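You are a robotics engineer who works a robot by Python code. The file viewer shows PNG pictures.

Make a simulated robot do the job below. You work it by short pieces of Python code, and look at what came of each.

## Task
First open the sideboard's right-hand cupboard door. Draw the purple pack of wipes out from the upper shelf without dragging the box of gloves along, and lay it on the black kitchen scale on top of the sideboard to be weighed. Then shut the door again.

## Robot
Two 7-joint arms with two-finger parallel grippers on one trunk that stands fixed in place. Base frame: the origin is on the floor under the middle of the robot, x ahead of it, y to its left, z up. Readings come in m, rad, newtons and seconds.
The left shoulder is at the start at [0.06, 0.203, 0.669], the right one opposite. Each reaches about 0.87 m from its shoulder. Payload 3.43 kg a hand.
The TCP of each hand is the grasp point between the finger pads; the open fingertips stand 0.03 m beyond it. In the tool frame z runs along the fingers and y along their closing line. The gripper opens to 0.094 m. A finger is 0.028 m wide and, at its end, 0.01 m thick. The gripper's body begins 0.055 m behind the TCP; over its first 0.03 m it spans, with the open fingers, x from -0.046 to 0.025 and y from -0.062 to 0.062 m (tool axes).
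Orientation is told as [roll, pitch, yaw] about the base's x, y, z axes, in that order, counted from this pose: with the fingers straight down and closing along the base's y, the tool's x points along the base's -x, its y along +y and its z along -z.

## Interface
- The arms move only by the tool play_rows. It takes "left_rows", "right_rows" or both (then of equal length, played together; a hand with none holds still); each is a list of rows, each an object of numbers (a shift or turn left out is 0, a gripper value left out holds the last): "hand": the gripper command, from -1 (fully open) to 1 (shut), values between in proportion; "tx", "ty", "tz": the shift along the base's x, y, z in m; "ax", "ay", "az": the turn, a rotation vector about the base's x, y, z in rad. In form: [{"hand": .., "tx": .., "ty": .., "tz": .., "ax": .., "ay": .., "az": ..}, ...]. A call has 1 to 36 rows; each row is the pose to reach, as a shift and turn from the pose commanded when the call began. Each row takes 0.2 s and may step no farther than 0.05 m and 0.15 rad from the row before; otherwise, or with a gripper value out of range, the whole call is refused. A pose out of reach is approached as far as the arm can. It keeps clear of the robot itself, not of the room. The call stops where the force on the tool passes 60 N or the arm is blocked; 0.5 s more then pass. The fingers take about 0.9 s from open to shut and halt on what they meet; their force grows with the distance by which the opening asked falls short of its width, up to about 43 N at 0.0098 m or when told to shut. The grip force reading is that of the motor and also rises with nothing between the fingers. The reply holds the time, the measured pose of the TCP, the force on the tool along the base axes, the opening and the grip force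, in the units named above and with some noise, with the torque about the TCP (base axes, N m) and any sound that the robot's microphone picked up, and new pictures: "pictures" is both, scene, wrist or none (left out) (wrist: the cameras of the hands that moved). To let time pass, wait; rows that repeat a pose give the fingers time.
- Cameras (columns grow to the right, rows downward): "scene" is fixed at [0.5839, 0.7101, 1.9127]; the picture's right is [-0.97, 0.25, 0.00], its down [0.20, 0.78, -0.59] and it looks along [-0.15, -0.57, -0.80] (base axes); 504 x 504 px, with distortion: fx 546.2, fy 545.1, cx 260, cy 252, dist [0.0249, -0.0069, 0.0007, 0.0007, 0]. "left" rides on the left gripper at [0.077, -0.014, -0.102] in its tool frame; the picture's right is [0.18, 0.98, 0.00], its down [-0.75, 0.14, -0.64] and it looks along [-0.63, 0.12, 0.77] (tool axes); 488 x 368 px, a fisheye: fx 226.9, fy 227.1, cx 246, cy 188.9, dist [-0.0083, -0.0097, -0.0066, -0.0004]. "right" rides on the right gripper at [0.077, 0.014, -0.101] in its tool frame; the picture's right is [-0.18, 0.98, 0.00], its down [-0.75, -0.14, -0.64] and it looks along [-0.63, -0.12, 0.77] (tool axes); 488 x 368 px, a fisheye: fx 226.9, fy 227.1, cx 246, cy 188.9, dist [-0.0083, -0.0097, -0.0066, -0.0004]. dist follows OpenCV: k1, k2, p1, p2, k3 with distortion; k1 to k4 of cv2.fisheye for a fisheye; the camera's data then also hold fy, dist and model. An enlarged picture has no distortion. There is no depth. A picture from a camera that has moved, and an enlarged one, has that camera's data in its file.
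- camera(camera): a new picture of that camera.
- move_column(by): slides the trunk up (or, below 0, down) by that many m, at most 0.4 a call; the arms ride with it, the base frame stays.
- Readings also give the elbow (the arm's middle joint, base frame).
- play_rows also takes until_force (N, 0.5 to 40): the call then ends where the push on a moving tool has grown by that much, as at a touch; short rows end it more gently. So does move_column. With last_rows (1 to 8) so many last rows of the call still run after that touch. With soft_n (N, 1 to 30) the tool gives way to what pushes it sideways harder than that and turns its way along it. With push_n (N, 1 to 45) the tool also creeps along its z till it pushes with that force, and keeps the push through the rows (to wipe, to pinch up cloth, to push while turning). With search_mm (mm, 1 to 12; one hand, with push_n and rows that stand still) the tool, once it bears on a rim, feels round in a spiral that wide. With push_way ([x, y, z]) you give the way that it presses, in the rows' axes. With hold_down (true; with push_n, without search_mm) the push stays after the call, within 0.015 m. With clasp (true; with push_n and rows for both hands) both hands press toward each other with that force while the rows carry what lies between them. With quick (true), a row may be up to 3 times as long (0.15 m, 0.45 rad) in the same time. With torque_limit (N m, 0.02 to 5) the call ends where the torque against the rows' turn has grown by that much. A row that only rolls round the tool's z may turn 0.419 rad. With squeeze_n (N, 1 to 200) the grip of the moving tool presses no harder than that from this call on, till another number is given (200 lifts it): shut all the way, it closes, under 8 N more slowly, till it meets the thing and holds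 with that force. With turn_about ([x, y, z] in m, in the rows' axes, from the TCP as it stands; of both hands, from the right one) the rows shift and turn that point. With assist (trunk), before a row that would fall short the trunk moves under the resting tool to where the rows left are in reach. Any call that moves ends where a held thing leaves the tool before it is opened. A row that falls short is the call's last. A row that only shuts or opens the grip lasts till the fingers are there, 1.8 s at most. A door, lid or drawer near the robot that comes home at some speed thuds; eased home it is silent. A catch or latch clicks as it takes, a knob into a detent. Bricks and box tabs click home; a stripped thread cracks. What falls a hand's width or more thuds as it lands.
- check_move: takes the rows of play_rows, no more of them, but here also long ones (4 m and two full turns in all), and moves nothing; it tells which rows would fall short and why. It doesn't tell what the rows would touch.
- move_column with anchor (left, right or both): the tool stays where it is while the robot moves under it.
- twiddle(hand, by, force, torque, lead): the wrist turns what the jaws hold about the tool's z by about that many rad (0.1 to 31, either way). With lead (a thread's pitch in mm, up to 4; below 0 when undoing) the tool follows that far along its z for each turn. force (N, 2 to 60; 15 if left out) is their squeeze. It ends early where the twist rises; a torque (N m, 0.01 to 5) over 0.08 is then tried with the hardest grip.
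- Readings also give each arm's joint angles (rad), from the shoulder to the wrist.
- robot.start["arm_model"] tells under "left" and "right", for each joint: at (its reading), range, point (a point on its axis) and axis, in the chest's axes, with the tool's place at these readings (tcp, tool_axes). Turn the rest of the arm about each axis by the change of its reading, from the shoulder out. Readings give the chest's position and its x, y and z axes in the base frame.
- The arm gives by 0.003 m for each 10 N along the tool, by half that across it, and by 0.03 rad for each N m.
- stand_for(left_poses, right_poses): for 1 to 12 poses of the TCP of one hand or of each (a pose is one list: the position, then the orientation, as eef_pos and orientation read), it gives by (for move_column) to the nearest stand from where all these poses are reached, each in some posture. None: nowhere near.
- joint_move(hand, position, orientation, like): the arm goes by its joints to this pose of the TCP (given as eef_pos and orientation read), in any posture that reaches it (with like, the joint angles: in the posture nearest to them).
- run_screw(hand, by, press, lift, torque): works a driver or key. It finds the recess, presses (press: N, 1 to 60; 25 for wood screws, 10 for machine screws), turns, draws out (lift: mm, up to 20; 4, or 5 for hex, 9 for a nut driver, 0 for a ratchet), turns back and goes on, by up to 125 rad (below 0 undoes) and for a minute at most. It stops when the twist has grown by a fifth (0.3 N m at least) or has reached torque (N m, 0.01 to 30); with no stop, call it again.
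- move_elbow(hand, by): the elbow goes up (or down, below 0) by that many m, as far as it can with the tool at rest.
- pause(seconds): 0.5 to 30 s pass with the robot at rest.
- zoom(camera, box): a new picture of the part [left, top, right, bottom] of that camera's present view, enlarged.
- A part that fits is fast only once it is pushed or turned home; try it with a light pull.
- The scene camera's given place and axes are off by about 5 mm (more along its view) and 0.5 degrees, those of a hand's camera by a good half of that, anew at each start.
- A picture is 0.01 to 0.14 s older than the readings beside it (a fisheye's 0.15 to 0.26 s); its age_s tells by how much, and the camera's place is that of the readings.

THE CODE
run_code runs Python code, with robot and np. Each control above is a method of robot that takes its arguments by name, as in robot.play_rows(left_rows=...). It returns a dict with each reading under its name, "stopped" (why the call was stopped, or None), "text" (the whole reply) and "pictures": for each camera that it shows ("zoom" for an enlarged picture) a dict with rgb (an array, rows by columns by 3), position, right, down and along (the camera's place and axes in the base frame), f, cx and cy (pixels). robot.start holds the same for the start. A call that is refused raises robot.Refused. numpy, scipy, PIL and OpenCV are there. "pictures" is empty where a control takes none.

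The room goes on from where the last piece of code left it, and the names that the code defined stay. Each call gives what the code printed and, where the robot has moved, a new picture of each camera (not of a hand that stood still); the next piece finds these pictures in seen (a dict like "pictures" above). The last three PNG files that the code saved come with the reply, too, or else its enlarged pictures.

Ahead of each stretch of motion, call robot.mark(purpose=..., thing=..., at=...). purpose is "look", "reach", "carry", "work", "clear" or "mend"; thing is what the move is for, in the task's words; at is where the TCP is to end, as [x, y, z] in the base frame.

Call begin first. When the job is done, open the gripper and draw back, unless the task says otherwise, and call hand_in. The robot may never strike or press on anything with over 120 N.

Request:
begin()

```text
The code runs in /workdir/runs/start0.
clock: 0.0
left_eef_pos: [0.2947, 0.1043, 0.9582]
left_orientation: [0.0, 0.0, 0.002]
left_ft_force: [-0.5, -0.5, 0.3]
left_ft_torque: [-0.01, -0.04, 0.0]
left_width: 0.0941
left_grasp_force: 0.0
left_joint angles: [-0.773, 0.024, 0.073, 1.375, -0.255, 1.995, 0.771]
left_elbow: [0.0914, 0.2878, 0.9997]
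right_eef_pos: [0.3405, -0.1712, 0.9585]
right_orientation: [0.0, 0.001, 0.0]
right_ft_force: [0.4, 0.3, 0.2]
right_ft_torque: [0.01, 0.01, 0.01]
right_width: 0.0942
right_grasp_force: 0.0
right_joint angles: [-0.4, 0.026, 0.227, 1.299, -0.319, 2.009, 0.52]
right_elbow: [0.0979, -0.2977, 1.0]
trunk travel left (down, up): [-0.224, 0.026]
chest position: [0.0002, -0.0004, 0.6684]
chest axes: [[1.0, 0.0004, -0.0014], [-0.0004, 1.0, 0.0001], [0.0014, -0.0001, 1.0]]
at 0 s; pictures: scene, right, left
```

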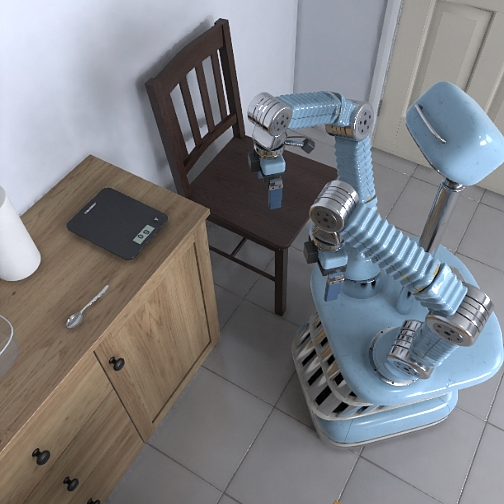

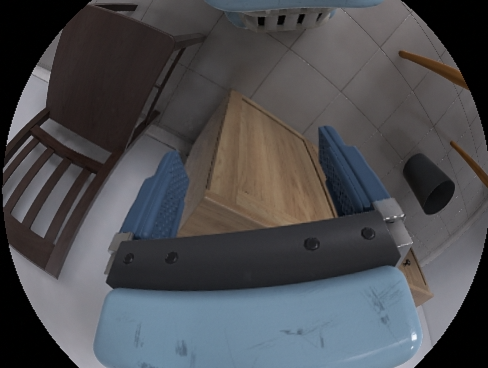

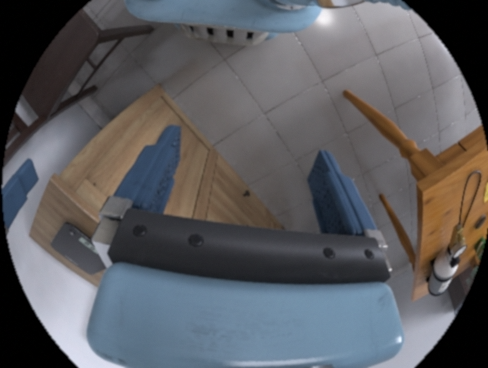

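```python
import json
s=robot.start
print(s.keys())
for k,v in s.items():
    if k not in('pictures',): print(k, v)
for c,p in s['pictures'].items():
    print(c,{k:v for k,v in p.items() if k!='rgb'})
r=robot.zoom(camera='scene',box=[0,130,260,390])
r=robot.zoom(camera='scene',box=[0,300,204,504])
r=robot.zoom(camera='scene',box=[75,320,160,405])
print(r['text'])
```

```text
dict_keys(['stopped', 'text', 'clock', 'left_eef_pos', 'left_orientation', 'left_ft_force', 'left_ft_torque', 'left_width', 'left_grasp_force', 'left_joint angles', 'left_elbow', 'right_eef_pos', 'right_orientation', 'right_ft_force', 'right_ft_torque', 'right_width', 'right_grasp_force', 'right_joint angles', 'right_elbow', 'trunk travel left (down, up)', 'chest position', 'chest axes', 'pictures', 'arm_model'])
stopped None
text clock: 0.0
left_eef_pos: [0.2947, 0.1043, 0.9582]
left_orientation: [0.0, 0.0, 0.002]
left_ft_force: [-0.5, -0.5, 0.3]
left_ft_torque: [-0.01, -0.04, 0.0]
left_width: 0.0941
left_grasp_force: 0.0
left_joint angles: [-0.773, 0.024, 0.073, 1.375, -0.255, 1.995, 0.771]
left_elbow: [0.0914, 0.2878, 0.9997]
right_eef_pos: [0.3405, -0.1712, 0.9585]
right_orientation: [0.0, 0.001, 0.0]
right_ft_force: [0.4, 0.3, 0.2]
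right_ft_torque: [0.01, 0.01, 0.01]
right_width: 0.0942
right_grasp_force: 0.0
right_joint angles: [-0.4, 0.026, 0.227, 1.299, -0.319, 2.009, 0.52]
right_elbow: [0.0979, -0.2977, 1.0]
trunk travel left (down, up): [-0.224, 0.026]
chest position: [0.0002, -0.0004, 0.6684]
chest axes: [[1.0, 0.0004, -0.0014], [-0.0004, 1.0, 0.0001], [0.0014, -0.0001, 1.0]]
clock 0.0
left_eef_pos [0.2947, 0.1043, 0.9582]
left_orientation [0.0, 0.0, 0.002]
left_ft_force [-0.5, -0.5, 0.3]
left_ft_torque [-0.01, -0.04, 0.0]
left_width 0.0941
left_grasp_force 0.0
left_joint angles [-0.773, 0.024, 0.073, 1.375, -0.255, 1.995, 0.771]
left_elbow [0.0914, 0.2878, 0.9997]
right_eef_pos [0.3405, -0.1712, 0.9585]
right_orientation [0.0, 0.001, 0.0]
right_ft_force [0.4, 0.3, 0.2]
right_ft_torque [0.01, 0.01, 0.01]
right_width 0.0942
right_grasp_force 0.0
right_joint angles [-0.4, 0.026, 0.227, 1.299, -0.319, 2.009, 0.52]
right_elbow [0.0979, -0.2977, 1.0]
trunk travel left (down, up) [-0.224, 0.026]
chest position [0.0002, -0.0004, 0.6684]
chest axes [[1.0, 0.0004, -0.0014], [-0.0004, 1.0, 0.0001], [0.0014, -0.0001, 1.0]]
arm_model {'left': {'at': [-0.77336, 0.02461, 0.07261, 1.37514, -0.25447, 1.99543, 0.77091], 'range': [[-2.25147, 2.25147], [-1.46608, 2.05949], [-2.56563, 2.56563], [0.03491, 2.56563], [-2.86234, 2.86234], [-2.00713, 2.00713], [-3.00197, 3.00197]], 'point': [[0.0593, 0.1474, -0.1509], [0.0591, 0.2029, 0.0011], [0.0608, 0.2366, 0.0984], [0.0889, 0.2891, 0.334], [0.151, 0.2415, 0.4081], [0.2916, 0.1049, 0.4973], [0.2918, 0.1048, 0.4273]], 'axis': [[-0.0013, 0.343, 0.9393], [0.6989, 0.6721, -0.2445], [-0.0163, -0.3268, -0.945], [0.7489, 0.6222, -0.2281], [-0.653, 0.6343, -0.4138], [0.6964, 0.7176, 0.0011], [-0.0022, 0.0007, 1.0]], 'slides': [False, False, False, False, False, False, False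], 'tcp': [0.2921, 0.1048, 0.2923], 'tool_axes': [[-1.0, -0.0005, -0.0022], [-0.0005, 1.0, -0.0007], [0.0022, -0.0007, -1.0]]}, 'right': {'at': [-0.4002, 0.02618, 0.22724, 1.2987, -0.31852, 2.00835, 0.51958], 'range': [[-2.25147, 2.25147], [-1.46608, 2.05949], [-2.56563, 2.56563], [0.03491, 2.56563], [-2.86234, 2.86234], [-2.00713, 2.00713], [-3.00197, 3.00197]], 'point': [[0.0593, -0.1472, -0.1509], [0.0591, -0.2027, 0.0012], [0.0614, -0.237, 0.0982], [0.0965, -0.2966, 0.3312], [0.169, -0.2682, 0.4057], [0.3381, -0.1712, 0.4972], [0.3383, -0.1713, 0.4272]], 'axis': [[0.0013, 0.3428, -0.9394], [-0.39, 0.8652, 0.3152], [0.0228, -0.3331, 0.9426], [-0.5873, 0.7585, 0.2822], [0.7854, 0.45, 0.425], [-0.4966, 0.868, -0.0013], [0.0019, -0.0005, -1.0]], 'slides': [False, False, False, False, False, False, False], 'tcp': [0.3385, -0.1713, 0.2922], 'tool_axes': [[-1.0, -0.0001, -0.0019], [-0.0001, 1.0, -0.0005], [0.0019, -0.0005, -1.0]]}}
scene {'position': array([0.5839, 0.7101, 1.9127]), 'right': array([-0.9675,  0.2528,  0.    ]), 'down': array([ 0.2034,  0.7784, -0.5938]), 'along': array([-0.1501, -0.5745, -0.8046]), 'f': 546.2, 'cx': 260.0, 'cy': 252.0, 'fy': 545.1, 'dist': array([ 0.0249, -0.0069,  0.0007,  0.0007,  0.    ]), 'model': 'radial', 'age_s': 0.029}
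right {'position': array([ 0.264 , -0.157 ,  1.0616]), 'right': array([ 1.832e-01,  9.831e-01, -2.000e-04]), 'down': array([ 0.754 , -0.1404,  0.6417]), 'along': array([ 0.6308, -0.1177, -0.7669]), 'f': 226.9, 'cx': 246.0, 'cy': 188.9, 'fy': 227.1, 'dist': array([-0.0083, -0.0097, -0.0066, -0.0004]), 'model': 'fisheye', 'age_s': 0.209}
left {'position': array([0.2178, 0.09  , 1.0605]), 'right': array([-0.1843,  0.9828,  0.0014]), 'down': array([0.7544, 0.1406, 0.6413]), 'along': array([ 0.63  ,  0.1193, -0.7674]), 'f': 226.9, 'cx': 246.0, 'cy': 188.9, 'fy': 227.1, 'dist': array([-0.0083, -0.0097, -0.0066, -0.0004]), 'model': 'fisheye', 'age_s': 0.232}
5.93 times; it has an f, cx and cy of its own
at 0 s; pictures: 002_zoom.png, 003_zoom.png, 004_zoom.png
```

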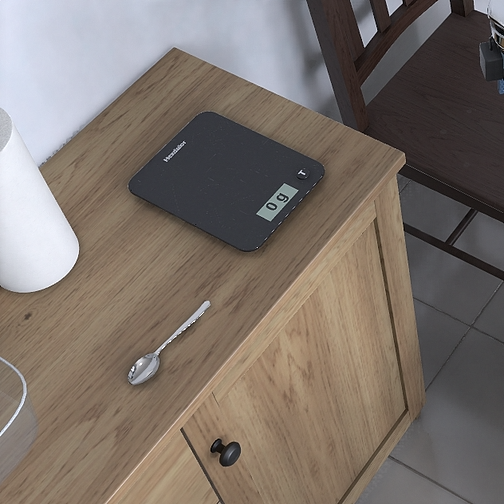

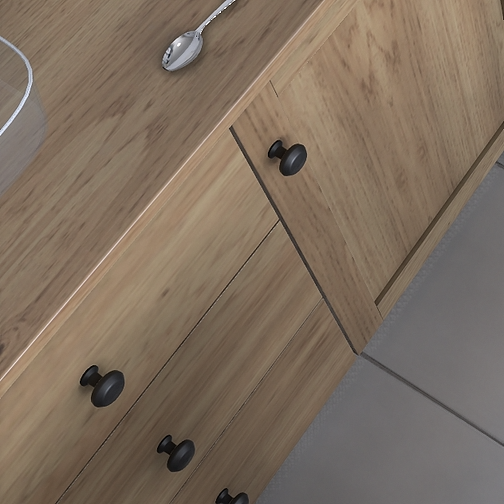

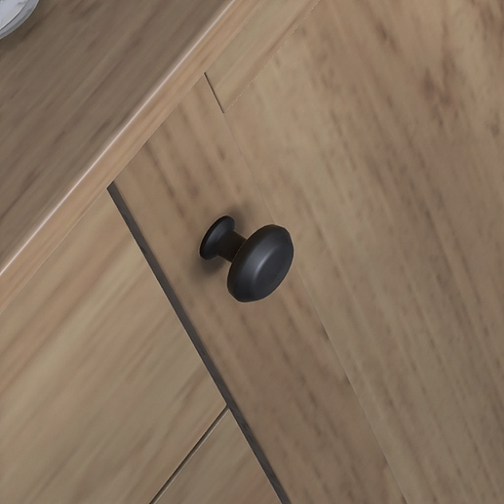

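```python
import cv2
from PIL import Image, ImageDraw
from scipy.spatial.transform import Rotation as Rot
np.set_printoptions(precision=4,suppress=True)
def Kof(p): return np.array([[p['f'],0,p['cx']],[0,p.get('fy',p['f']),p['cy']],[0,0,1.]])
def Rof(p): return np.stack([p['right'],p['down'],p['along']],1)
def ray(p,u,v):
    pt=np.array([[[u,v]]],float)
    m=p.get('model')
    if m=='fisheye': n=cv2.fisheye.undistortPoints(pt,Kof(p),np.array(p['dist'],float))[0,0]
    elif 'dist' in p and p['dist'] is not None: n=cv2.undistortPoints(pt,Kof(p),np.array(p['dist'],float))[0,0]
    else: n=np.array([(u-p['cx'])/p['f'],(v-p['cy'])/p.get('fy',p['f'])])
    d=Rof(p)@np.array([n[0],n[1],1.]); return np.array(p['position']),d/np.linalg.norm(d)
def proj(p,P):
    P=np.atleast_2d(np.array(P,float)); c=(P-p['position'])@Rof(p)
    m=p.get('model')
    if m=='fisheye':
        r=np.hypot(c[:,0],c[:,1]); th=np.arctan2(r,c[:,2]); k=p['dist']
        td=th*(1+k[0]*th**2+k[1]*th**4+k[2]*th**6+k[3]*th**8)
        return np.stack([p['cx']+p['f']*td*c[:,0]/r,p['cy']+p['fy']*td*c[:,1]/r],1)
    d=np.array(p['dist'],float) if p.get('dist') is not None else np.zeros(5)
    return cv2.projectPoints(c,np.zeros(3),np.zeros(3),Kof(p),d)[0][:,0]
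def onplane(p,u,v,P0,n):
    o,d=ray(p,u,v); n=np.array(n,float); return o+d*((np.array(P0)-o)@n)/(d@n)
def onz(p,u,v,z): return onplane(p,u,v,[0,0,z],[0,0,1])
def tri(*obs):
    A=np.zeros((3,3));b=np.zeros(3);rs=[ray(*o) for o in obs]
    for o,d in rs:
        M=np.eye(3)-np.outer(d,d);A+=M;b+=M@o
    P=np.linalg.solve(A,b)
    return P,[float(np.linalg.norm(np.cross(P-o,d))) for o,d in rs]
S0=s['pictures']['scene'];L0=s['pictures']['left'];R0=s['pictures']['right']
Z={}
def zm(name,cam,box):
    r=robot.zoom(camera=cam,box=box); Z[name]=r['pictures']['zoom']; return Z[name]
z=zm('r1','right',[170,70,350,250]); print({k:v for k,v in z.items() if k!='rgb'},z['rgb'].shape)
z=zm('l1','left',[20,140,170,290])
z=zm('l2','left',[130,70,300,240])
```

```text
{'position': array([ 0.264 , -0.157 ,  1.0616]), 'right': array([ 0.1832,  0.9831, -0.0002]), 'down': array([ 0.754 , -0.1404,  0.6417]), 'along': array([ 0.6308, -0.1177, -0.7669]), 'f': 516.9, 'cx': 200.6, 'cy': 330.7, 'age_s': 0.209} (488, 488, 3)
at 0 s; pictures: 005_zoom.png, 006_zoom.png, 007_zoom.png
```

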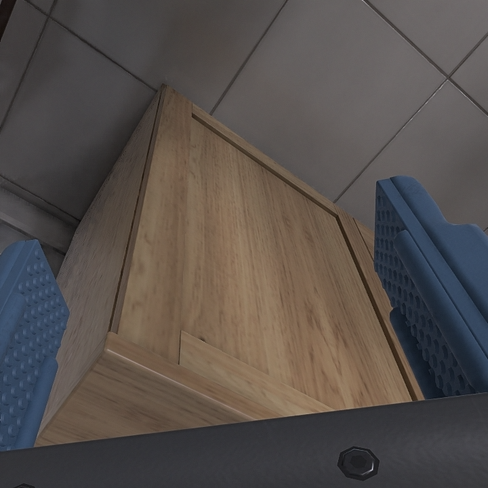

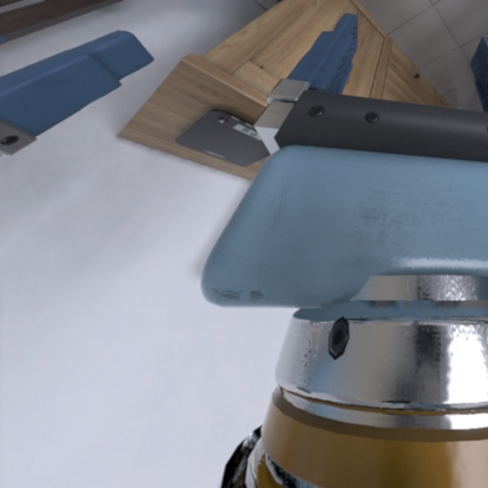

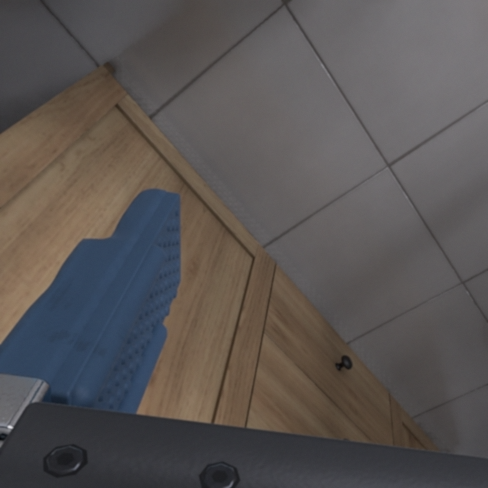

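```python
zm('s1','scene',[0,130,260,390]); zm('s2','scene',[0,300,204,504]); zm('s3','scene',[75,320,160,405])
zm('s4','scene',[165,185,235,255]); zm('s5','scene',[170,305,240,375]); zm('r2','right',[165,170,235,240])
print('top corner',tri((Z['s1'],404,153),(Z['r1'],104,349),(Z['l1'],182,58)))
print('back corner',tri((Z['s1'],174,47),(Z['l1'],118,135)))
print('door bottom free',tri((Z['s2'],358,353),(Z['r1'],353,218),(Z['l2'],275,260)))
print('door bottom hinge',tri((Z['s1'],421,410),(Z['r1'],168,87),(Z['l2'],105,68)))
```

```text
top corner (array([ 0.4754, -0.2588,  0.8017]), [0.0032564007936450885, 0.0061269019852873505, 0.0039648938921058455])
back corner (array([ 0.7672, -0.5508,  0.797 ]), [0.0037343388184419846, 0.0037343388184419755])
door bottom free (array([0.8112, 0.0616, 0.0852]), [0.005577162803518237, 0.011427015431948103, 0.007464219054515724])
door bottom hinge (array([ 0.5044, -0.2596,  0.0542]), [0.01066447190027161, 0.008795815597463424, 0.003069837769133716])
at 0 s; pictures: 011_zoom.png, 012_zoom.png, 013_zoom.png
```

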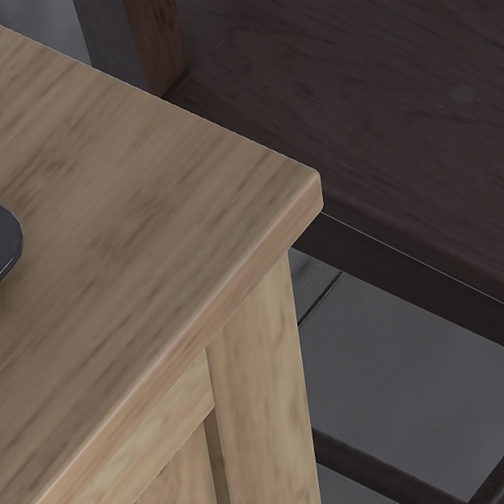

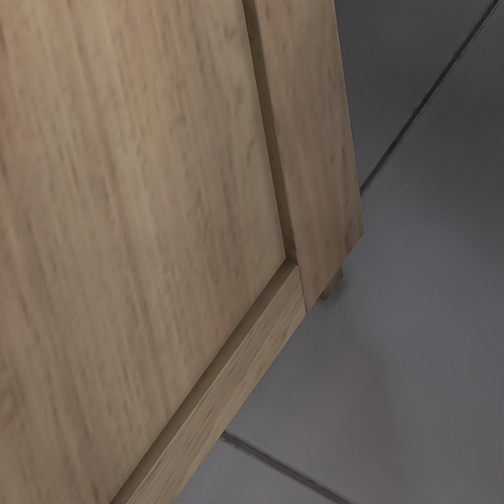

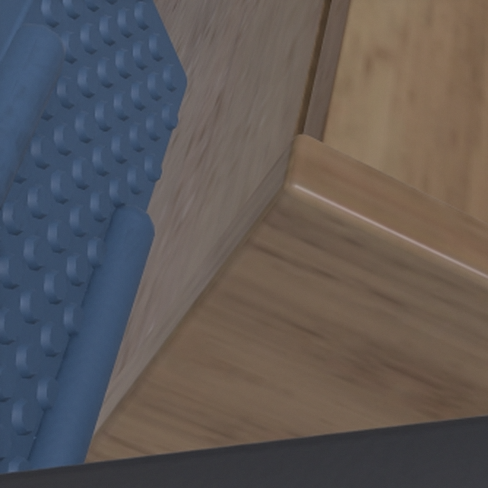

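```python
print('top corner',tri((Z['s4'],318,175),(Z['r2'],289,187),(Z['l1'],182,58)))
print('top corner under',tri((Z['s4'],323,208),(Z['r2'],298,135)))
for zt in (0.79,0.80,0.81):
    a=onz(Z['s4'],318,175,zt); b=onz(Z['s2'],0,378,zt); c=onz(Z['s1'],174,47,zt); d=onz(Z['s3'],0,272,zt)
    print(zt,a,b,c,d,np.degrees(np.arctan2(*(b-a)[[1,0]])),np.degrees(np.arctan2(*(c-a)[[1,0]])),np.linalg.norm(c-a))
a=onz(Z['r2'],295,187,0.8);b=onz(Z['r2'],487,277,0.8);b2=onz(Z['r1'],250,416,0.8);print(a,b,b2,np.degrees(np.arctan2(*(b2-a)[[1,0]])))
zm('s6','scene',[270,240,504,474])
zm('r3','right',[170,0,370,120]);zm('l3','left',[130,0,330,120])
```

```text
top corner (array([ 0.4752, -0.2576,  0.8024]), [0.00348993316174764, 0.006642883117138977, 0.0038569725897889305])
top corner under (array([ 0.4741, -0.2569,  0.7881]), [0.0050266428491673645, 0.005026642849167322])
0.79 [ 0.4712 -0.2657  0.79  ] [1.0045 0.261  0.79  ] [ 0.7672 -0.5639  0.79  ] [0.849 0.108 0.79 ] 44.646096723217966 -45.22159218098313 0.4201174587342611
0.8 [ 0.4722 -0.257   0.8   ] [1.0007 0.265  0.8   ] [ 0.7655 -0.5526  0.8   ] [0.8466 0.1133 0.8   ] 44.64609672321798 -45.22159218098311 0.41637543095538626
0.81 [ 0.4732 -0.2483  0.81  ] [0.997 0.269 0.81 ] [ 0.7639 -0.5412  0.81  ] [0.8443 0.1187 0.81  ] 44.64609672321797 -45.22159218098313 0.4126334031765116
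[ 0.4845 -0.2626  0.8   ] [ 0.5229 -0.224   0.8   ] [ 0.5698 -0.1756  0.8   ] 45.59901619799988
at 0 s; pictures: 014_zoom.png, 015_zoom.png, 016_zoom.png
```

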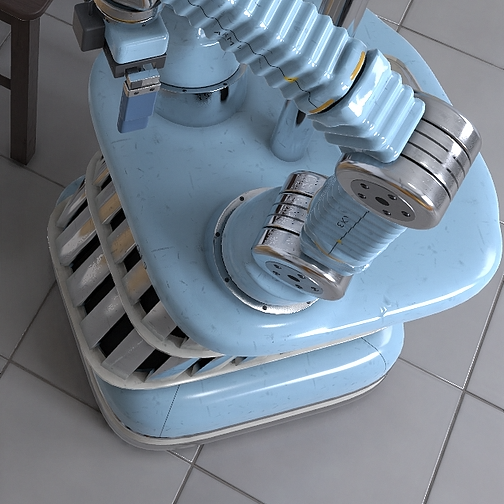

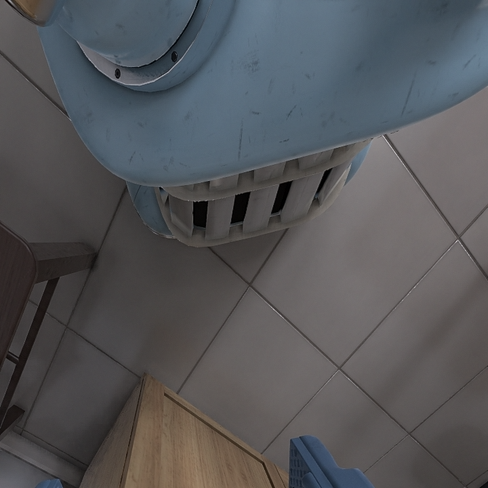

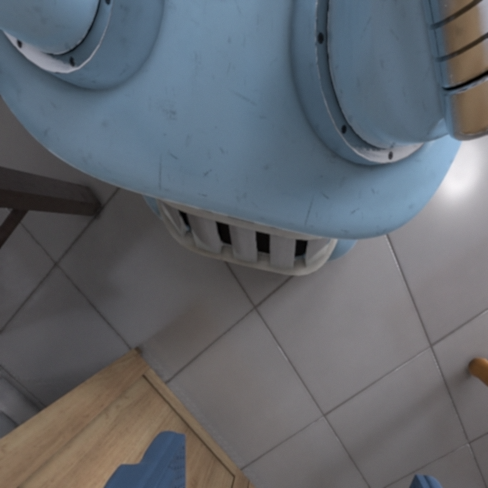

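```python
for zz in (0.44,0.48,0.52):
    print('plate z',zz)
    print(' r3',[onz(Z['r3'],*q,zz)[:2] for q in [(90,155),(130,181),(170,185),(250,168),(380,134),(487,85)]])
    print(' l3',[onz(Z['l3'],*q,zz)[:2] for q in [(50,150),(150,195),(250,221),(340,238),(400,225),(445,175)]])
    print(' s6',[onz(Z['s6'],*q,zz)[:2] for q in [(89,100),(105,170),(135,255),(165,315),(200,345),(240,355)]])
for zz in (0.15,0.22,0.3):
    print('grille z',zz)
    print(' r3',[onz(Z['r3'],*q,zz)[:2] for q in [(165,228),(195,246),(250,237),(300,222),(335,195)]])
    print(' l3',[onz(Z['l3'],*q,zz)[:2] for q in [(170,230),(195,252),(250,267),(300,275),(325,262)]])
    print(' s6',[onz(Z['s6'],*q,zz)[:2] for q in [(55,205),(47,235),(60,290),(80,355),(110,385)]])
U=np.array([np.cos(np.radians(45)),np.sin(np.radians(45)),0]);N=np.array([-U[1],U[0],0]);ZZ=np.array([0,0,1.])
C=np.array([0.475,-0.258,0.0])
def loc(P): P=np.array(P)-C; return np.array([P@U,P@N,P[2]])
def wor(a,b,c): return C+a*U+b*N+c*ZZ
for off in (0,-0.01,-0.015,-0.02):
    print('door plane',off)
    for nm,p,q in [('knob base','s3',(217,238)),('door top free','s3',(112,186)),('door bottom free','s2',(360,352)),('hinge bottom','s5',(363,232)),('hinge top','s4',(288,251)),('r hinge top','r2',(324,142)),('r hinge bottom','r1',(168,87)),('r free bottom','r1',(353,218)),('l free bottom','l2',(275,260)),('l hinge b','l2',(105,68))]:
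        print('  ',nm,loc(onplane(Z[p],*q,C+off*N,N)))
for q in [(205,109),(329,167),(251,254),(125,187)]: 
    P=onz(Z['s1'],*q,0.82);print(P,loc(P))
```

```text
plate z 0.44
 r3 [array([ 0.164 , -0.2363]), array([ 0.194 , -0.1948]), array([ 0.2065, -0.1467]), array([ 0.21  , -0.0481]), array([0.2101, 0.1024]), array([0.194 , 0.2116])]
 l3 [array([ 0.191 , -0.2067]), array([ 0.2089, -0.0931]), array([0.2101, 0.0325]), array([0.2049, 0.1516]), array([0.178, 0.225]), array([0.1243, 0.2619])]
 s6 [array([ 0.1862, -0.168 ]), array([ 0.2004, -0.0494]), array([0.2023, 0.086 ]), array([0.1923, 0.1772]), array([0.1626, 0.2272]), array([0.1176, 0.2527])]
plate z 0.48
 r3 [array([ 0.1704, -0.2312]), array([ 0.1985, -0.1923]), array([ 0.2102, -0.1473]), array([ 0.2135, -0.0551]), array([0.2136, 0.0857]), array([0.1985, 0.1879])]
 l3 [array([ 0.1928, -0.1875]), array([ 0.2095, -0.0813]), array([0.2106, 0.0362]), array([0.2058, 0.1476]), array([0.1805, 0.2163]), array([0.1303, 0.2508])]
 s6 [array([ 0.197 , -0.1441]), array([ 0.2108, -0.0288]), array([0.2127, 0.103 ]), array([0.203 , 0.1917]), array([0.174 , 0.2403]), array([0.1302, 0.2652])]
plate z 0.52
 r3 [array([ 0.1768, -0.2261]), array([ 0.203 , -0.1899]), array([ 0.2139, -0.148 ]), array([ 0.217 , -0.0621]), array([0.217, 0.069]), array([0.203 , 0.1642])]
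 l3 [array([ 0.1945, -0.1684]), array([ 0.21  , -0.0695]), array([0.2111, 0.0399]), array([0.2066, 0.1437]), array([0.1831, 0.2076]), array([0.1364, 0.2398])]
 s6 [array([ 0.2078, -0.1203]), array([ 0.2212, -0.0081]), array([0.223 , 0.1199]), array([0.2136, 0.2062]), array([0.1855, 0.2534]), array([0.1429, 0.2776])]
grille z 0.15
 r3 [array([ 0.2357, -0.1621]), array([ 0.2728, -0.1088]), array([ 0.2792, -0.001 ]), array([0.2747, 0.0941]), array([0.2485, 0.156 ])]
 l3 [array([ 0.2478, -0.1442]), array([ 0.2725, -0.0965]), array([0.2761, 0.0132]), array([0.2702, 0.1153]), array([0.2403, 0.1606])]
 s6 [array([ 0.2266, -0.1566]), array([ 0.2553, -0.1072]), array([ 0.2628, -0.0096]), array([0.2642, 0.1004]), array([0.2343, 0.1566])]
grille z 0.22
 r3 [array([ 0.2379, -0.1617]), array([ 0.2722, -0.1125]), array([ 0.278, -0.013]), array([0.2739, 0.0748]), array([0.2497, 0.132 ])]
 l3 [array([ 0.2455, -0.1262]), array([ 0.2683, -0.0822]), array([0.2716, 0.0191]), array([0.2662, 0.1134]), array([0.2386, 0.1552])]
 s6 [array([ 0.2408, -0.1222]), array([ 0.2683, -0.0748]), array([0.2755, 0.019 ]), array([0.2769, 0.1246]), array([0.2482, 0.1786])]
grille z 0.3
 r3 [array([ 0.2404, -0.1613]), array([ 0.2714, -0.1167]), array([ 0.2767, -0.0267]), array([0.273 , 0.0528]), array([0.2511, 0.1045])]
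 l3 [array([ 0.2429, -0.1056]), array([ 0.2635, -0.0658]), array([0.2665, 0.0259]), array([0.2616, 0.1112]), array([0.2366, 0.149 ])]
 s6 [array([ 0.257 , -0.0829]), array([ 0.2832, -0.0377]), array([0.2901, 0.0516]), array([0.2914, 0.1523]), array([0.264 , 0.2037])]
door plane 0
   knob base [ 0.4425 -0.      0.6775]
   door top free [ 0.4716 -0.      0.7766]
   door bottom free [0.4637 0.     0.0984]
   hinge bottom [0.0153 0.     0.0899]
   hinge top [ 0.0186 -0.      0.7747]
   r hinge top [0.0048 0.     0.7922]
   r hinge bottom [0.0101 0.     0.1772]
   r free bottom [0.4245 0.     0.1709]
   l free bottom [ 0.4498 -0.      0.1017]
   l hinge b [ 0.02   -0.      0.1085]
door plane -0.01
   knob base [ 0.4373 -0.01    0.6571]
   door top free [ 0.4668 -0.01    0.7579]
   door bottom free [ 0.4588 -0.01    0.0685]
   hinge bottom [ 0.003  -0.01    0.0599]
   hinge top [ 0.0064 -0.01    0.7559]
   r hinge top [ 0.0085 -0.01    0.78  ]
   r hinge bottom [ 0.0141 -0.01    0.1371]
   r free bottom [ 0.4472 -0.01    0.1305]
   l free bottom [ 0.4588 -0.01    0.0793]
   l hinge b [ 0.019  -0.01    0.0862]
door plane -0.015
   knob base [ 0.4346 -0.015   0.647 ]
   door top free [ 0.4644 -0.015   0.7485]
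   door bottom free [ 0.4563 -0.015   0.0536]
   hinge bottom [-0.0031 -0.015   0.0449]
   hinge top [ 0.0003 -0.015   0.7466]
   r hinge top [ 0.0104 -0.015   0.7739]
   r hinge bottom [ 0.0161 -0.015   0.1171]
   r free bottom [ 0.4586 -0.015   0.1103]
   l free bottom [ 0.4633 -0.015   0.0681]
   l hinge b [ 0.0185 -0.015   0.0751]
door plane -0.02
   knob base [ 0.432  -0.02    0.6368]
   door top free [ 0.462  -0.02    0.7392]
   door bottom free [ 0.4539 -0.02    0.0386]
   hinge bottom [-0.0092 -0.02    0.0299]
   hinge top [-0.0058 -0.02    0.7372]
   r hinge top [ 0.0123 -0.02    0.7678]
   r hinge bottom [ 0.018 -0.02   0.097]
   r free bottom [ 0.47   -0.02    0.0901]
   l free bottom [ 0.4678 -0.02    0.0569]
   l hinge b [ 0.018 -0.02   0.064]
[ 0.7293 -0.392   0.82  ] [ 0.085  -0.2746  0.82  ]
[ 0.5772 -0.242   0.82  ] [ 0.0836 -0.061   0.82  ]
[ 0.6958 -0.1241  0.82  ] [ 0.2508 -0.0614  0.82  ]
[ 0.8451 -0.2761  0.82  ] [ 0.2489 -0.2745  0.82  ]
at 0 s; pictures: none, as the robot has not moved
```

```python
zm('a1','scene',[225,75,385,235]); zm('a2','scene',[285,165,504,384]); zm('a3','scene',[290,210,390,310])
```

```text
at 0 s; pictures: 017_zoom.png, 018_zoom.png, 019_zoom.png
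```

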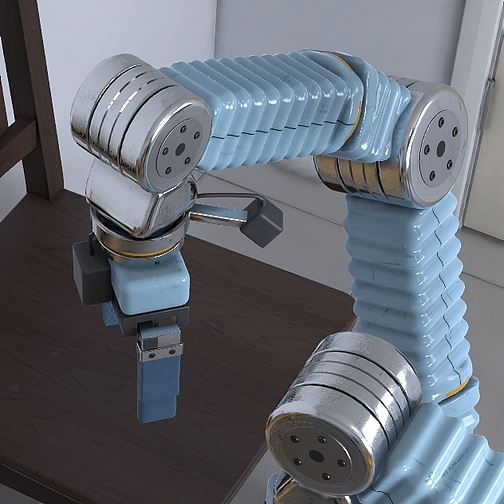

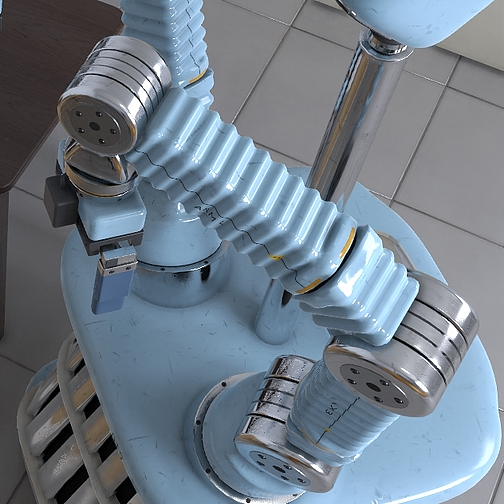

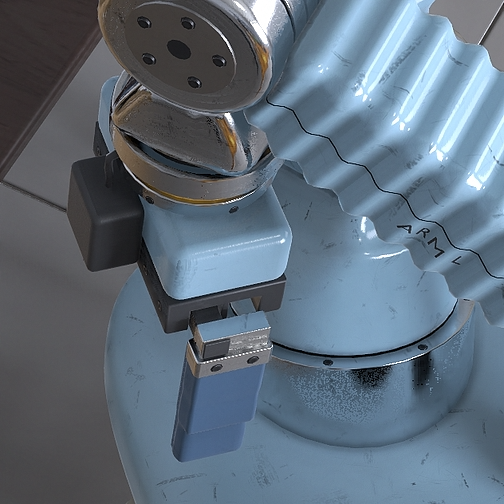

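```python
AM=s['arm_model']
def fk(hand,q,chest=np.array([0.0002,-0.0004,0.6684]),CA=np.array(s['chest axes']).T):
    m=AM[hand];T=np.eye(4);pts=[];axs=[]
    for i in range(7):
        p=np.array(m['point'][i]);a=np.array(m['axis'][i]);a=a/np.linalg.norm(a)
        pts.append(T[:3,:3]@p+T[:3,3]);axs.append(T[:3,:3]@a)
        Rm=cv2.Rodrigues(a*(q[i]-m['at'][i]))[0];Ti=np.eye(4);Ti[:3,:3]=Rm;Ti[:3,3]=p-Rm@p;T=T@Ti
    tcp=T[:3,:3]@np.array(m['tcp'])+T[:3,3];Rt=T[:3,:3]@np.array(m['tool_axes']).T
    return chest+CA@tcp,CA@Rt,chest+np.array(pts)@CA.T,np.array(axs)@CA.T
R_DOWN=np.diag([-1.,1,-1])
def ori2R(o): return Rot.from_euler('xyz',o).as_matrix()@R_DOWN
def R2ori(R): return Rot.from_matrix(R@R_DOWN.T).as_euler('xyz')
for h in('left','right'):
    t,Rt,p,a=fk(h,s[h+'_joint angles']);print(t,s[h+'_eef_pos']);print(p)
# outer finger tip corners
for h,zn in(('left','a3'),('right','a1')):
    t=np.array(s[h+'_eef_pos'])
    print(proj(Z[zn],[t+[0.014,0.057,-0.03],t+[-0.014,0.057,-0.03]]))
for q in [(251,286),(340,368),(458,237),(409,432)]: print('r',onz(Z['r3'],*q,0))
for q in [(256,307),(324,415),(431,345),(57,263)]: print('l',onz(Z['l3'],*q,0))
for q in [(286,3),(389,166),(463,282)]: print('l2',onz(Z['l2'],*q,0))
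zm('f1','scene',[140,304,340,504])
```

```text
[0.2927 0.1047 0.9605] [0.2947, 0.1043, 0.9582]
[[0.0592 0.147  0.5174]
 [0.0592 0.2025 0.6694]
 [0.061  0.2363 0.7667]
 [0.0893 0.2888 1.0023]
 [0.1515 0.2413 1.0763]
 [0.2923 0.1048 1.1655]
 [0.2924 0.1047 1.0955]]
[ 0.3391 -0.1719  0.96  ] [0.3405, -0.1712, 0.9585]
[[ 0.0593 -0.1476  0.5174]
 [ 0.0594 -0.2031  0.6695]
 [ 0.0618 -0.2374  0.7665]
 [ 0.0972 -0.297   0.9994]
 [ 0.1699 -0.2686  1.0738]
 [ 0.3391 -0.1716  1.165 ]
 [ 0.3392 -0.1718  1.095 ]]
[[155.1437 454.2247]
 [218.6193 439.7614]]
[[128.4539 420.078 ]
 [164.1446 413.0057]]
r [0.3737 0.0233 0.    ]
r [0.6063 0.2596 0.    ]
r [0.3685 0.4908 0.    ]
r [0.8374 0.4934 0.    ]
l [0.3625 0.024  0.    ]
l [0.5971 0.2564 0.    ]
l [0.3619 0.491  0.    ]
l [ 0.3616 -0.4449  0.    ]
l2 [0.3632 0.0233 0.    ]
l2 [0.599  0.2575 0.    ]
l2 [0.8322 0.491  0.    ]
at 0 s; pictures: 020_zoom.png
```

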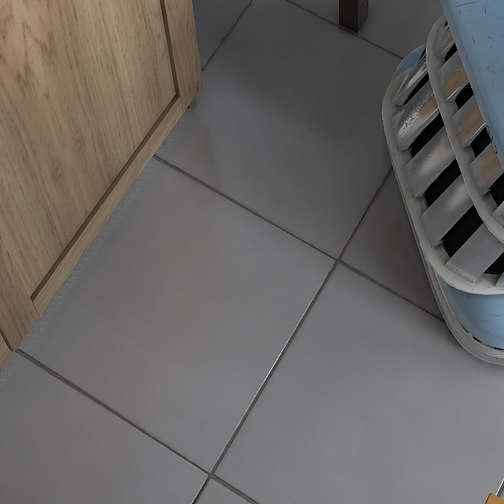

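```python
from scipy.optimize import least_squares
CAM={}
for k in Z: CAM[k]={'s':'scene','a':'scene','f':'scene','r':'right','l':'left'}[k[0]]
def zm(name,cam,box):
    r=robot.zoom(camera=cam,box=box); Z[name]=r['pictures']['zoom']; CAM[name]=cam; return Z[name]
COR={c:np.zeros(6) for c in('scene','left','right')}
def fix(p,c):
    R=Rof(p);u_,_,v_=np.linalg.svd(R);R=u_@v_
    q=dict(p);q['position']=p['position']+R@c[:3];R2=R@cv2.Rodrigues(np.array(c[3:],float))[0]
    q['right'],q['down'],q['along']=R2.T;return q
def Zc(n): return fix(Z[n],COR[CAM[n]])
tl=np.array(s['left_eef_pos']);tr=np.array(s['right_eef_pos'])
P0=dict(cx=0.475,cy=-0.258,yaw=np.radians(45),H=0.8,D=0.416,th=0.02,dn=-0.012,u0=0.012,u1=0.46,zb=0.07,fx=0.365,fy=0.023,T=0.331)
def model(P):
    U=np.array([np.cos(P['yaw']),np.sin(P['yaw']),0]);N=np.array([-U[1],U[0],0]);C=np.array([P['cx'],P['cy'],0])
    W=lambda a,b,c:C+a*U+b*N+c*ZZ
    F=lambda i,j:np.array([P['fx'],P['fy'],0])+P['T']*(i*U+j*N)
    o=[('a3',(173,458),tl+[0.014,0.057,-0.03],4),('a3',(240,446),tl+[-0.014,0.057,-0.03],4),
       ('a1',(138,422),tr+[0.014,0.057,-0.03],2.5),('a1',(175,415),tr+[-0.014,0.057,-0.03],2.5),
       ('s4',(318,174),W(0,0,P['H']),4),('r2',(288,188),W(0,0,P['H']),4),('l1',(181,58),W(0,0,P['H']),1.5),
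       ('s4',(324,208),W(0,0,P['H']-P['th']),4),('r2',(298,133),W(0,0,P['H']-P['th']),4),
       ('s1',(174,47),W(0,-P['D'],P['H']),1.5),('l1',(117,135),W(0,-P['D'],P['H']),1.5),
       ('s2',(361,352),W(P['u1'],P['dn'],P['zb']),2),('r1',(353,218),W(P['u1'],P['dn'],P['zb']),2),('l2',(275,260),W(P['u1'],P['dn'],P['zb']),2),
       ('s5',(363,233),W(P['u0'],P['dn'],P['zb']),4),('r1',(168,87),W(P['u0'],P['dn'],P['zb']),2),('l2',(104,67),W(P['u0'],P['dn'],P['zb']),2),
       ('r3',(251,286),F(0,0),1),('r3',(340,368),F(1,0),1),('r3',(458,237),F(1,1),1),('r3',(409,432),F(2,0),1),('r1',(449,77),F(1,0),1),
       ('l3',(256,307),F(0,0),1),('l3',(324,415),F(1,0),1),('l3',(431,345),F(1,1),1),('l3',(57,263),F(-1,-1),1),('l2',(389,166),F(1,0),1),('l2',(463,282),F(2,0),1),
       ('f1',(337,260),F(0,0),1),('f1',(211,474),F(1,0),1)]
    return o
def ba(model,P0,verbose=True):
    keys=list(P0);cams=['scene','left','right']
    sig={'scene':np.array([.004,.004,.007,.006,.006,.006]),'left':np.array([.002,.002,.004,.0035,.0035,.0035]),'right':np.array([.002,.002,.004,.0035,.0035,.0035])}
    def res(x,show=False):
        cor={c:x[6*i:6*i+6] for i,c in enumerate(cams)};P=dict(zip(keys,x[18:]));r=[cor[c]/sig[c] for c in cams];cache={}
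        for n,uv,X,sg in model(P):
            if n not in cache: cache[n]=fix(Z[n],cor[CAM[n]])
            e=proj(cache[n],X)[0]-uv;r.append(e/sg)
            if show and np.abs(e/sg).max()>1.5: print('  res',n,uv,e)
        return np.concatenate(r)
    x=least_squares(res,np.r_[np.zeros(18),[P0[k] for k in keys]],x_scale=0.01,diff_step=None);res(x.x,verbose)
    sd=np.sqrt(np.diag(np.linalg.pinv(x.jac.T@x.jac)))
    for i,c in enumerate(cams): COR[c]=x.x[6*i:6*i+6]
    P=dict(zip(keys,x.x[18:]))
    if verbose: print(COR);print({k:(round(float(P[k]),4),round(float(sd[18+i]),4)) for i,k in enumerate(keys)},x.cost)
    return P
PP=ba(model,P0)
def setframe(P):
    global U,N,C
    U=np.array([np.cos(P['yaw']),np.sin(P['yaw']),0]);N=np.array([-U[1],U[0],0]);C=np.array([P['cx'],P['cy'],0])
setframe(PP)
print('knob base',loc(onplane(Zc('s3'),217,238,C+PP['dn']*N,N)),'door top',loc(onplane(Zc('s3'),114,184,C+PP['dn']*N,N)))
kb=onplane(Zc('s3'),217,238,C+PP['dn']*N,N)
print(proj(Zc('s3'),[kb+N*d for d in(0.01,0.02,0.025,0.03)]),proj(Zc('s3'),[kb+N*0.022+U*0.017,kb+N*0.022-U*0.017]))
print(loc(onz(Zc('s3'),0,272,PP['H'])),loc(onz(Zc('s2'),0,378,PP['H'])))
```

```text
{'scene': array([-0.0007, -0.0011,  0.0004,  0.0004, -0.0062, -0.0008]), 'left': array([-0.0001,  0.0008, -0.0028, -0.0026, -0.0002, -0.0024]), 'right': array([-0.0001, -0.0023, -0.0005,  0.0042, -0.0022,  0.0018])}
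{'cx': (0.481, 0.0016), 'cy': (-0.2647, 0.002), 'yaw': (0.7871, 0.0028), 'H': (0.7975, 0.0025), 'D': (0.418, 0.0034), 'th': (0.02, 0.0017), 'dn': (-0.008, 0.003), 'u0': (0.0169, 0.0023), 'u1': (0.4656, 0.0029), 'zb': (0.0791, 0.0053), 'fx': (0.3655, 0.0024), 'fy': (0.0215, 0.0023), 'T': (0.3323, 0.0009)} 8.854576801841901
knob base [ 0.443  -0.008   0.6624] door top [ 0.4709 -0.008   0.7618]
[[235.6284 249.1508]
 [254.3408 260.3519]
 [263.7286 265.9714]
 [273.1377 271.6035]] [[231.8619 295.3817]
 [283.9905 230.2325]]
[ 0.529  -0.0015  0.7975] [ 0.7462 -0.0029  0.7975]
at 0 s; pictures: none, as the robot has not moved
```

```python
def Rz(a): return Rot.from_rotvec([0,0,a]).as_matrix()
def toolR(zdir,ydir):
    z=np.array(zdir,float);z/=np.linalg.norm(z);y=np.array(ydir,float);y=y-z*(y@z);y/=np.linalg.norm(y);return np.stack([np.cross(y,z),y,z],1)
last=dict(s)
def pose(h): return np.array(last[h+'_eef_pos']),ori2R(last[h+'_orientation'])
def mkrows(h,poses,hands=None,start=None):
    p0,R0_=start if start is not None else pose(h);rows=[]
    for i,(p,R) in enumerate(poses):
        d=p-p0;rv=Rot.from_matrix(R@R0_.T).as_rotvec()
        r=dict(tx=float(d[0]),ty=float(d[1]),tz=float(d[2]),ax=float(rv[0]),ay=float(rv[1]),az=float(rv[2]))
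        if hands is not None:
            hv=hands[i] if hasattr(hands,'__len__') else hands
            if hv is not None: r['hand']=float(hv)
        rows.append(r)
    return rows
HINGE=wor(0.017,-0.012,0);KNOB=wor(0.441,0.013,0.66)
def doorpose(th,t,b=0.019):
    t=np.radians(t);z=-N*np.sin(t)-ZZ*np.cos(t);R=toolR(z,U);p=KNOB-b*z
    Q=Rz(np.radians(th));return HINGE+Q@(p-HINGE),Q@R
poses=[doorpose(0,55,0.10),doorpose(0,55)]+[doorpose(a,55-20*a/70) for a in range(5,71,5)]
r=robot.check_move(left_rows=mkrows('left',poses));print(r)
for th in (60,65,68,70,72,74,76):
    Q=Rz(np.radians(th));print(th,HINGE+Q@(wor(0.468,-0.008,0)-HINGE),doorpose(th,35)[0])
q=np.array(s['left_joint angles'])
for q4 in(0.035,0.3,1,2,2.3,2.56):
    q[3]=q4;t,Rt,p,a=fk('left',q);print(q4,np.linalg.norm(p[5]-p[1]))
```

```text
{'stopped': None, 'text': 'left hand would fall short: row 15 (row 15: joint 4 at its end (1 is at the shoulder); short by 0.013 m and 0.035 rad; the last pose is in reach with the trunk moved by -0.05 m; with assist the robot looks for a place from which the rows are in reach)', 'left hand would fall short': 'row 15 (row 15: joint 4 at its end (1 is at the shoulder); short by 0.013 m and 0.035 rad; the last pose is in reach with the trunk moved by -0.05 m; with assist the robot looks for a place from which the rows are in reach)', 'pictures': {}}
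60 [0.3801 0.1732 0.    ] [0.3564 0.1388 0.6756]
65 [0.3427 0.161  0.    ] [0.3221 0.1247 0.6756]
68 [0.3209 0.1521 0.    ] [0.3021 0.1148 0.6756]
70 [0.3066 0.1455 0.    ] [0.2891 0.1076 0.6756]
72 [0.2925 0.1385 0.    ] [0.2764 0.0999 0.6756]
74 [0.2787 0.131  0.    ] [0.2639 0.0919 0.6756]
76 [0.2651 0.1229 0.    ] [0.2517 0.0833 0.6756]
0.035 0.6611882947381984
0.3 0.663527737623304
1 0.6143663454552177
2 0.41866560312033463
2.3 0.33714763231004646
2.56 0.26045222616254377
at 0 s; pictures: scene
```

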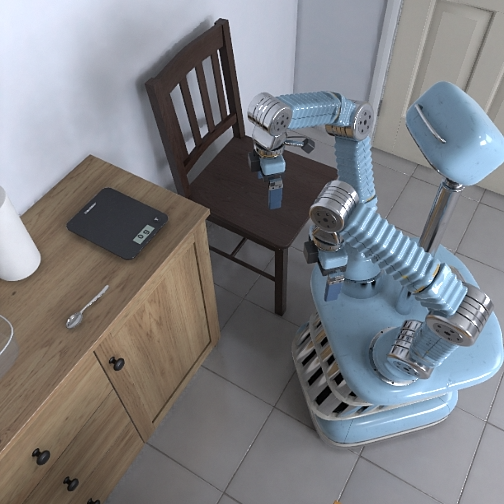

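```python
def rod(a,t):
    K=np.array([[0,-a[2],a[1]],[a[2],0,-a[0]],[-a[1],a[0],0]]);return np.eye(3)+np.sin(t)*K+(1-np.cos(t))*K@K
MM={h:dict(p=np.array(AM[h]['point']),a=np.array([np.array(a)/np.linalg.norm(a) for a in AM[h]['axis']]),at=np.array(AM[h]['at']),tcp=np.array(AM[h]['tcp']),R=np.array(AM[h]['tool_axes']).T,rg=np.array(AM[h]['range'])) for h in AM}
def fk(h,q,cz=0.6684):
    m=MM[h];R=np.eye(3);t=np.array([0,0,cz]);pts=np.zeros((7,3));axs=np.zeros((7,3))
    for i in range(7):
        p=m['p'][i];a=m['a'][i];pts[i]=R@p+t;axs[i]=R@a
        Rm=rod(a,q[i]-m['at'][i]);t=t+R@(p-Rm@p);R=R@Rm
    return R@m['tcp']+t,R@m['R'],pts,axs
def jac(t,pts,axs): return np.vstack([np.cross(axs,t-pts).T,axs.T])
def ik(h,p,R,q0,cz=0.6684,it=60):
    q=np.array(q0,float);rg=MM[h]['rg']
    for k in range(it):
        t,Rt,pts,axs=fk(h,q,cz);e=np.r_[p-t,cv2.Rodrigues(R@Rt.T)[0].ravel()]
        if np.linalg.norm(e[:3])<3e-4 and np.linalg.norm(e[3:])<2e-3: return q,True
        J=jac(t,pts,axs);W=np.r_[1,1,1,.3,.3,.3];J=J*W[:,None];e=e*W
        dq=J.T@np.linalg.solve(J@J.T+1e-4*np.eye(6),e)
        blk=((q>=rg[:,1]-0.021)&(dq>0))|((q<=rg[:,0]+0.021)&(dq<0))
        if blk.any():
            J=J*(~blk);dq=J.T@np.linalg.solve(J@J.T+1e-4*np.eye(6),e)
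        dq*=min(1,0.4/max(1e-9,np.abs(dq).max()));q=np.clip(q+dq,rg[:,0]+0.02,rg[:,1]-0.02)
    return q,False
def boxd(P,o,Rb,lo,hi):
    x=(P-o)@Rb;d=np.maximum(np.array(lo)-x,x-np.array(hi));return np.linalg.norm(np.maximum(d,0),axis=1)+np.minimum(d.max(1),0)
def spheres(h,q,cz=0.6684):
    t,R,p,a=fk(h,q,cz);S=[];nm=[]
    def seg(A,B,r,n,k):
        for f in np.linspace(0,1,k): S.append(np.r_[A+(B-A)*f,r]);nm.append(n)
    up=p[2]+a[2]*((p[3]-p[2])@a[2])*0.7
    seg(p[1],up,0.048,'upper',7);seg(up,p[3],0.048,'upper',3);seg(p[3]-a[3]*0.03,p[3]+a[3]*0.03,0.055,'elbow',3)
    seg(p[3],p[4],0.045,'fore',3);seg(p[4],p[5],0.042,'fore',7);seg(p[5]-a[5]*0.02,p[5]+a[5]*0.02,0.043,'wrist',3);seg(p[5],t-R[:,2]*0.12,0.04,'wrist',3)
    return np.array(S),nm
SHELF=0.53
def obstacles(th):
    B=np.stack([U,N,ZZ],1);Q=Rz(np.radians(th))
    return {'door':(HINGE,Q@B,[0,-0.015,0.08],[0.452,0.004,0.775]),
     'top':(C,B,[0,-0.418,0.777],[1.5,0,0.798]),'sideR':(C,B,[0.015,-0.418,0.08],[0.033,-0.027,0.78]),
     'sideL':(C,B,[0.458,-0.418,0.08],[1.5,-0.008,0.78]),'shelf':(C,B,[0.03,-0.418,SHELF-0.018],[0.46,-0.035,SHELF])}
def clear(h,q,th,cz=0.6684):
    S,nm=spheres(h,q,cz);best=(9,)
    for k,o in obstacles(th).items():
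        d=boxd(S[:,:3],*o)-S[:,3];i=d.argmin()
        if d[i]<best[0]: best=(round(float(d[i]),3),k,nm[i])
    return best
rng=np.random.default_rng(0)
def sols(h,p,R,cz=0.6684,n=60):
    out=[];rg=MM[h]['rg']
    for i in range(n):
        q,ok=ik(h,p,R,rng.uniform(rg[:,0],rg[:,1]),cz)
        if ok: out.append(q)
    return out
for cz in (0.69,0.62,0.5):
    print('cz',cz)
    p=wor(0.26,-0.08,0.57);R=toolR(-N*np.cos(0.35)-ZZ*np.sin(0.35),U)
    ss=sols('left',p,R,cz);ss.sort(key=lambda q:fk('left',q,cz)[2][3][2])
    for q in ss[::2]: print(q.round(2),fk('left',q,cz)[2][3].round(3),clear('left',q,70,cz))
```

```text
cz 0.69
[ 0.32  1.92  1.69  1.32  0.77 -0.68 -2.9 ] [0.378 0.229 0.562] (0.02, 'door', 'elbow')
[-0.96  1.95 -1.73  1.32 -0.29 -1.11  1.69] [ 0.273 -0.066  0.66 ] (-0.049, 'door', 'fore')
[-0.96  1.92 -1.69  1.32 -0.31 -1.1   1.65] [ 0.274 -0.066  0.67 ] (-0.049, 'door', 'fore')
[ 0.22  1.45  1.02  1.32  0.66 -0.31 -2.07] [0.401 0.253 0.697] (0.065, 'door', 'upper')
[ 0.17  1.37  0.88  1.32  0.49 -0.25 -1.76] [0.4   0.245 0.724] (0.055, 'door', 'elbow')
[ 0.13  1.34  0.81  1.32 -2.78  0.23  1.58] [0.399 0.24  0.737] (0.048, 'door', 'elbow')
[ 0.12  1.32  0.78  1.32 -2.84  0.22  1.67] [0.399 0.237 0.742] (0.045, 'door', 'elbow')
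[ 0.11  1.31  0.76  1.32  0.26 -0.22 -1.41] [0.398 0.235 0.746] (0.043, 'door', 'elbow')
[-0.07  1.2   0.43  1.32  2.71  0.24  2.71] [0.389 0.2   0.792] (0.016, 'door', 'upper')
[-0.14  1.17  0.3   1.32  2.54  0.28  2.98] [0.384 0.183 0.806] (0.006, 'door', 'upper')
[-0.14  1.17  0.3   1.32  2.54  0.28  2.98] [0.384 0.183 0.806] (0.006, 'door', 'upper')
[-0.19  1.16  0.22  1.32 -0.66 -0.31 -0.04] [0.381 0.174 0.812] (0.002, 'door', 'upper')
[-0.22  1.16  0.16  1.32 -0.7  -0.33  0.06] [0.378 0.165 0.817] (0.001, 'door', 'upper')
[-0.36  1.15 -0.07  1.32  2.35  0.43 -2.82] [0.367 0.133 0.831] (0.005, 'door', 'upper')
[-0.41  1.15 -0.15  1.32  2.34  0.46 -2.74] [0.363 0.121 0.834] (0.008, 'door', 'elbow')
[-0.48  1.17 -0.27  1.32  2.33  0.51 -2.63] [0.356 0.103 0.836] (0.007, 'door', 'elbow')
cz 0.62
[ 0.28  1.72  1.61  1.33  0.89 -0.7  -2.78] [0.396 0.241 0.555] (0.046, 'door', 'elbow')
[ 0.18  1.31  1.02  1.33  0.94 -0.33 -2.22] [0.396 0.253 0.677] (0.06, 'door', 'elbow')
[ 0.03  1.15  0.69  1.33  0.53 -0.16 -1.51] [0.385 0.229 0.733] (0.025, 'door', 'elbow')
[ 2.18 -1.45  1.9   1.33 -0.73 -0.92  1.35] [ 0.283 -0.031  0.74 ] (-0.04, 'door', 'fore')
[ 2.18 -1.45  1.9   1.33  2.42  0.92 -1.79] [ 0.283 -0.031  0.74 ] (-0.04, 'door', 'fore')
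[-0.96  1.44 -1.22  1.33 -0.73 -0.91  1.34] [ 0.284 -0.03   0.742] (-0.041, 'door', 'fore')
[-0.04  1.11  0.55  1.33  0.09 -0.14 -0.97] [0.379 0.216 0.751] (0.008, 'door', 'elbow')
[-0.07  1.09  0.49  1.33 -0.12 -0.14 -0.71] [0.376 0.209 0.758] (0.001, 'door', 'elbow')
[-0.11  1.08  0.43  1.33 -0.31 -0.15 -0.48] [0.373 0.203 0.764] (-0.005, 'door', 'elbow')
[ 2.23 -1.33  2.08  1.33  2.34  0.82 -1.91] [ 0.291 -0.008  0.765] (-0.054, 'door', 'fore')
[ 2.23 -1.33  2.08  1.33 -0.8  -0.82  1.23] [ 0.291 -0.008  0.765] (-0.054, 'door', 'fore')
[-0.11  1.07  0.42  1.33  2.78  0.15  2.73] [0.373 0.201 0.766] (-0.006, 'door', 'elbow')
[-0.89  1.3  -1.01  1.33 -0.82 -0.8   1.19] [0.294 0.    0.772] (-0.05, 'door', 'fore')
[-0.89  1.3  -1.    1.33 -0.83 -0.79  1.18] [0.295 0.002 0.773] (-0.049, 'door', 'fore')
[-0.23  1.04  0.22  1.33 -0.76 -0.21  0.12] [0.363 0.178 0.783] (-0.02, 'door', 'elbow')
[-0.32  1.03  0.06  1.33 -0.89 -0.28  0.37] [0.355 0.158 0.794] (-0.028, 'door', 'upper')
[-0.72  1.13 -0.64  1.33 -0.93 -0.6   0.94] [0.315 0.058 0.801] (-0.035, 'door', 'fore')
[-0.59  1.07 -0.39  1.33  2.17  0.48 -2.36] [0.33  0.095 0.806] (-0.024, 'door', 'elbow')
cz 0.5
[ 0.03  1.85  2.23  1.23 -2.41  1.11  0.02] [0.396 0.161 0.44 ] (-0.017, 'door', 'upper')
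[ 0.16  1.55  1.72  1.23  1.06 -0.84 -2.86] [0.403 0.225 0.508] (0.043, 'door', 'upper')
[ 0.17  1.39  1.49  1.23 -1.93  0.68  0.39] [0.399 0.242 0.55 ] (0.056, 'door', 'upper')
[ 2.12 -1.4   1.63  1.23 -0.89 -0.99  1.72] [ 0.267 -0.032  0.645] (-0.045, 'door', 'fore')
[-0.01  1.03  0.82  1.23  1.71 -0.26 -2.65] [0.365 0.23  0.658] (0.014, 'door', 'elbow')
[-0.04  1.    0.74  1.24 -1.35  0.22  0.46] [0.361 0.225 0.667] (0.006, 'door', 'elbow')
[-0.1   0.96  0.61  1.23 -1.14  0.15  0.34] [0.353 0.215 0.681] (-0.008, 'door', 'elbow')
[-0.12  0.95  0.56  1.23  2.12 -0.13 -2.89] [0.351 0.211 0.686] (-0.014, 'door', 'elbow')
[-0.19  0.92  0.44  1.23  2.62 -0.09  2.98] [0.344 0.2   0.696] (-0.028, 'door', 'elbow')
[-0.19  0.92  0.44  1.23  2.64 -0.08  2.96] [0.344 0.2   0.696] (-0.029, 'door', 'elbow')
[-0.2   0.91  0.41  1.23  2.84 -0.08  2.78] [0.342 0.197 0.699] (-0.033, 'door', 'elbow')
[-0.24  0.9   0.34  1.23  0.15  0.07 -0.77] [0.338 0.191 0.704] (-0.04, 'door', 'elbow')
[-0.26  0.9   0.3   1.23  0.39  0.08 -0.99] [0.336 0.188 0.706] (-0.044, 'door', 'elbow')
[-0.27  0.89  0.29  1.23 -2.66 -0.08  2.07] [0.335 0.186 0.707] (-0.046, 'door', 'elbow')
[-0.29  0.89  0.24  1.23  0.72  0.1  -1.28] [0.333 0.181 0.71 ] (-0.05, 'door', 'elbow')
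[-0.49  0.88 -0.11  1.23 -1.73 -0.24  1.39] [0.315 0.145 0.726] (-0.06, 'door', 'elbow')
at 0 s; pictures: none, as the robot has not moved
```

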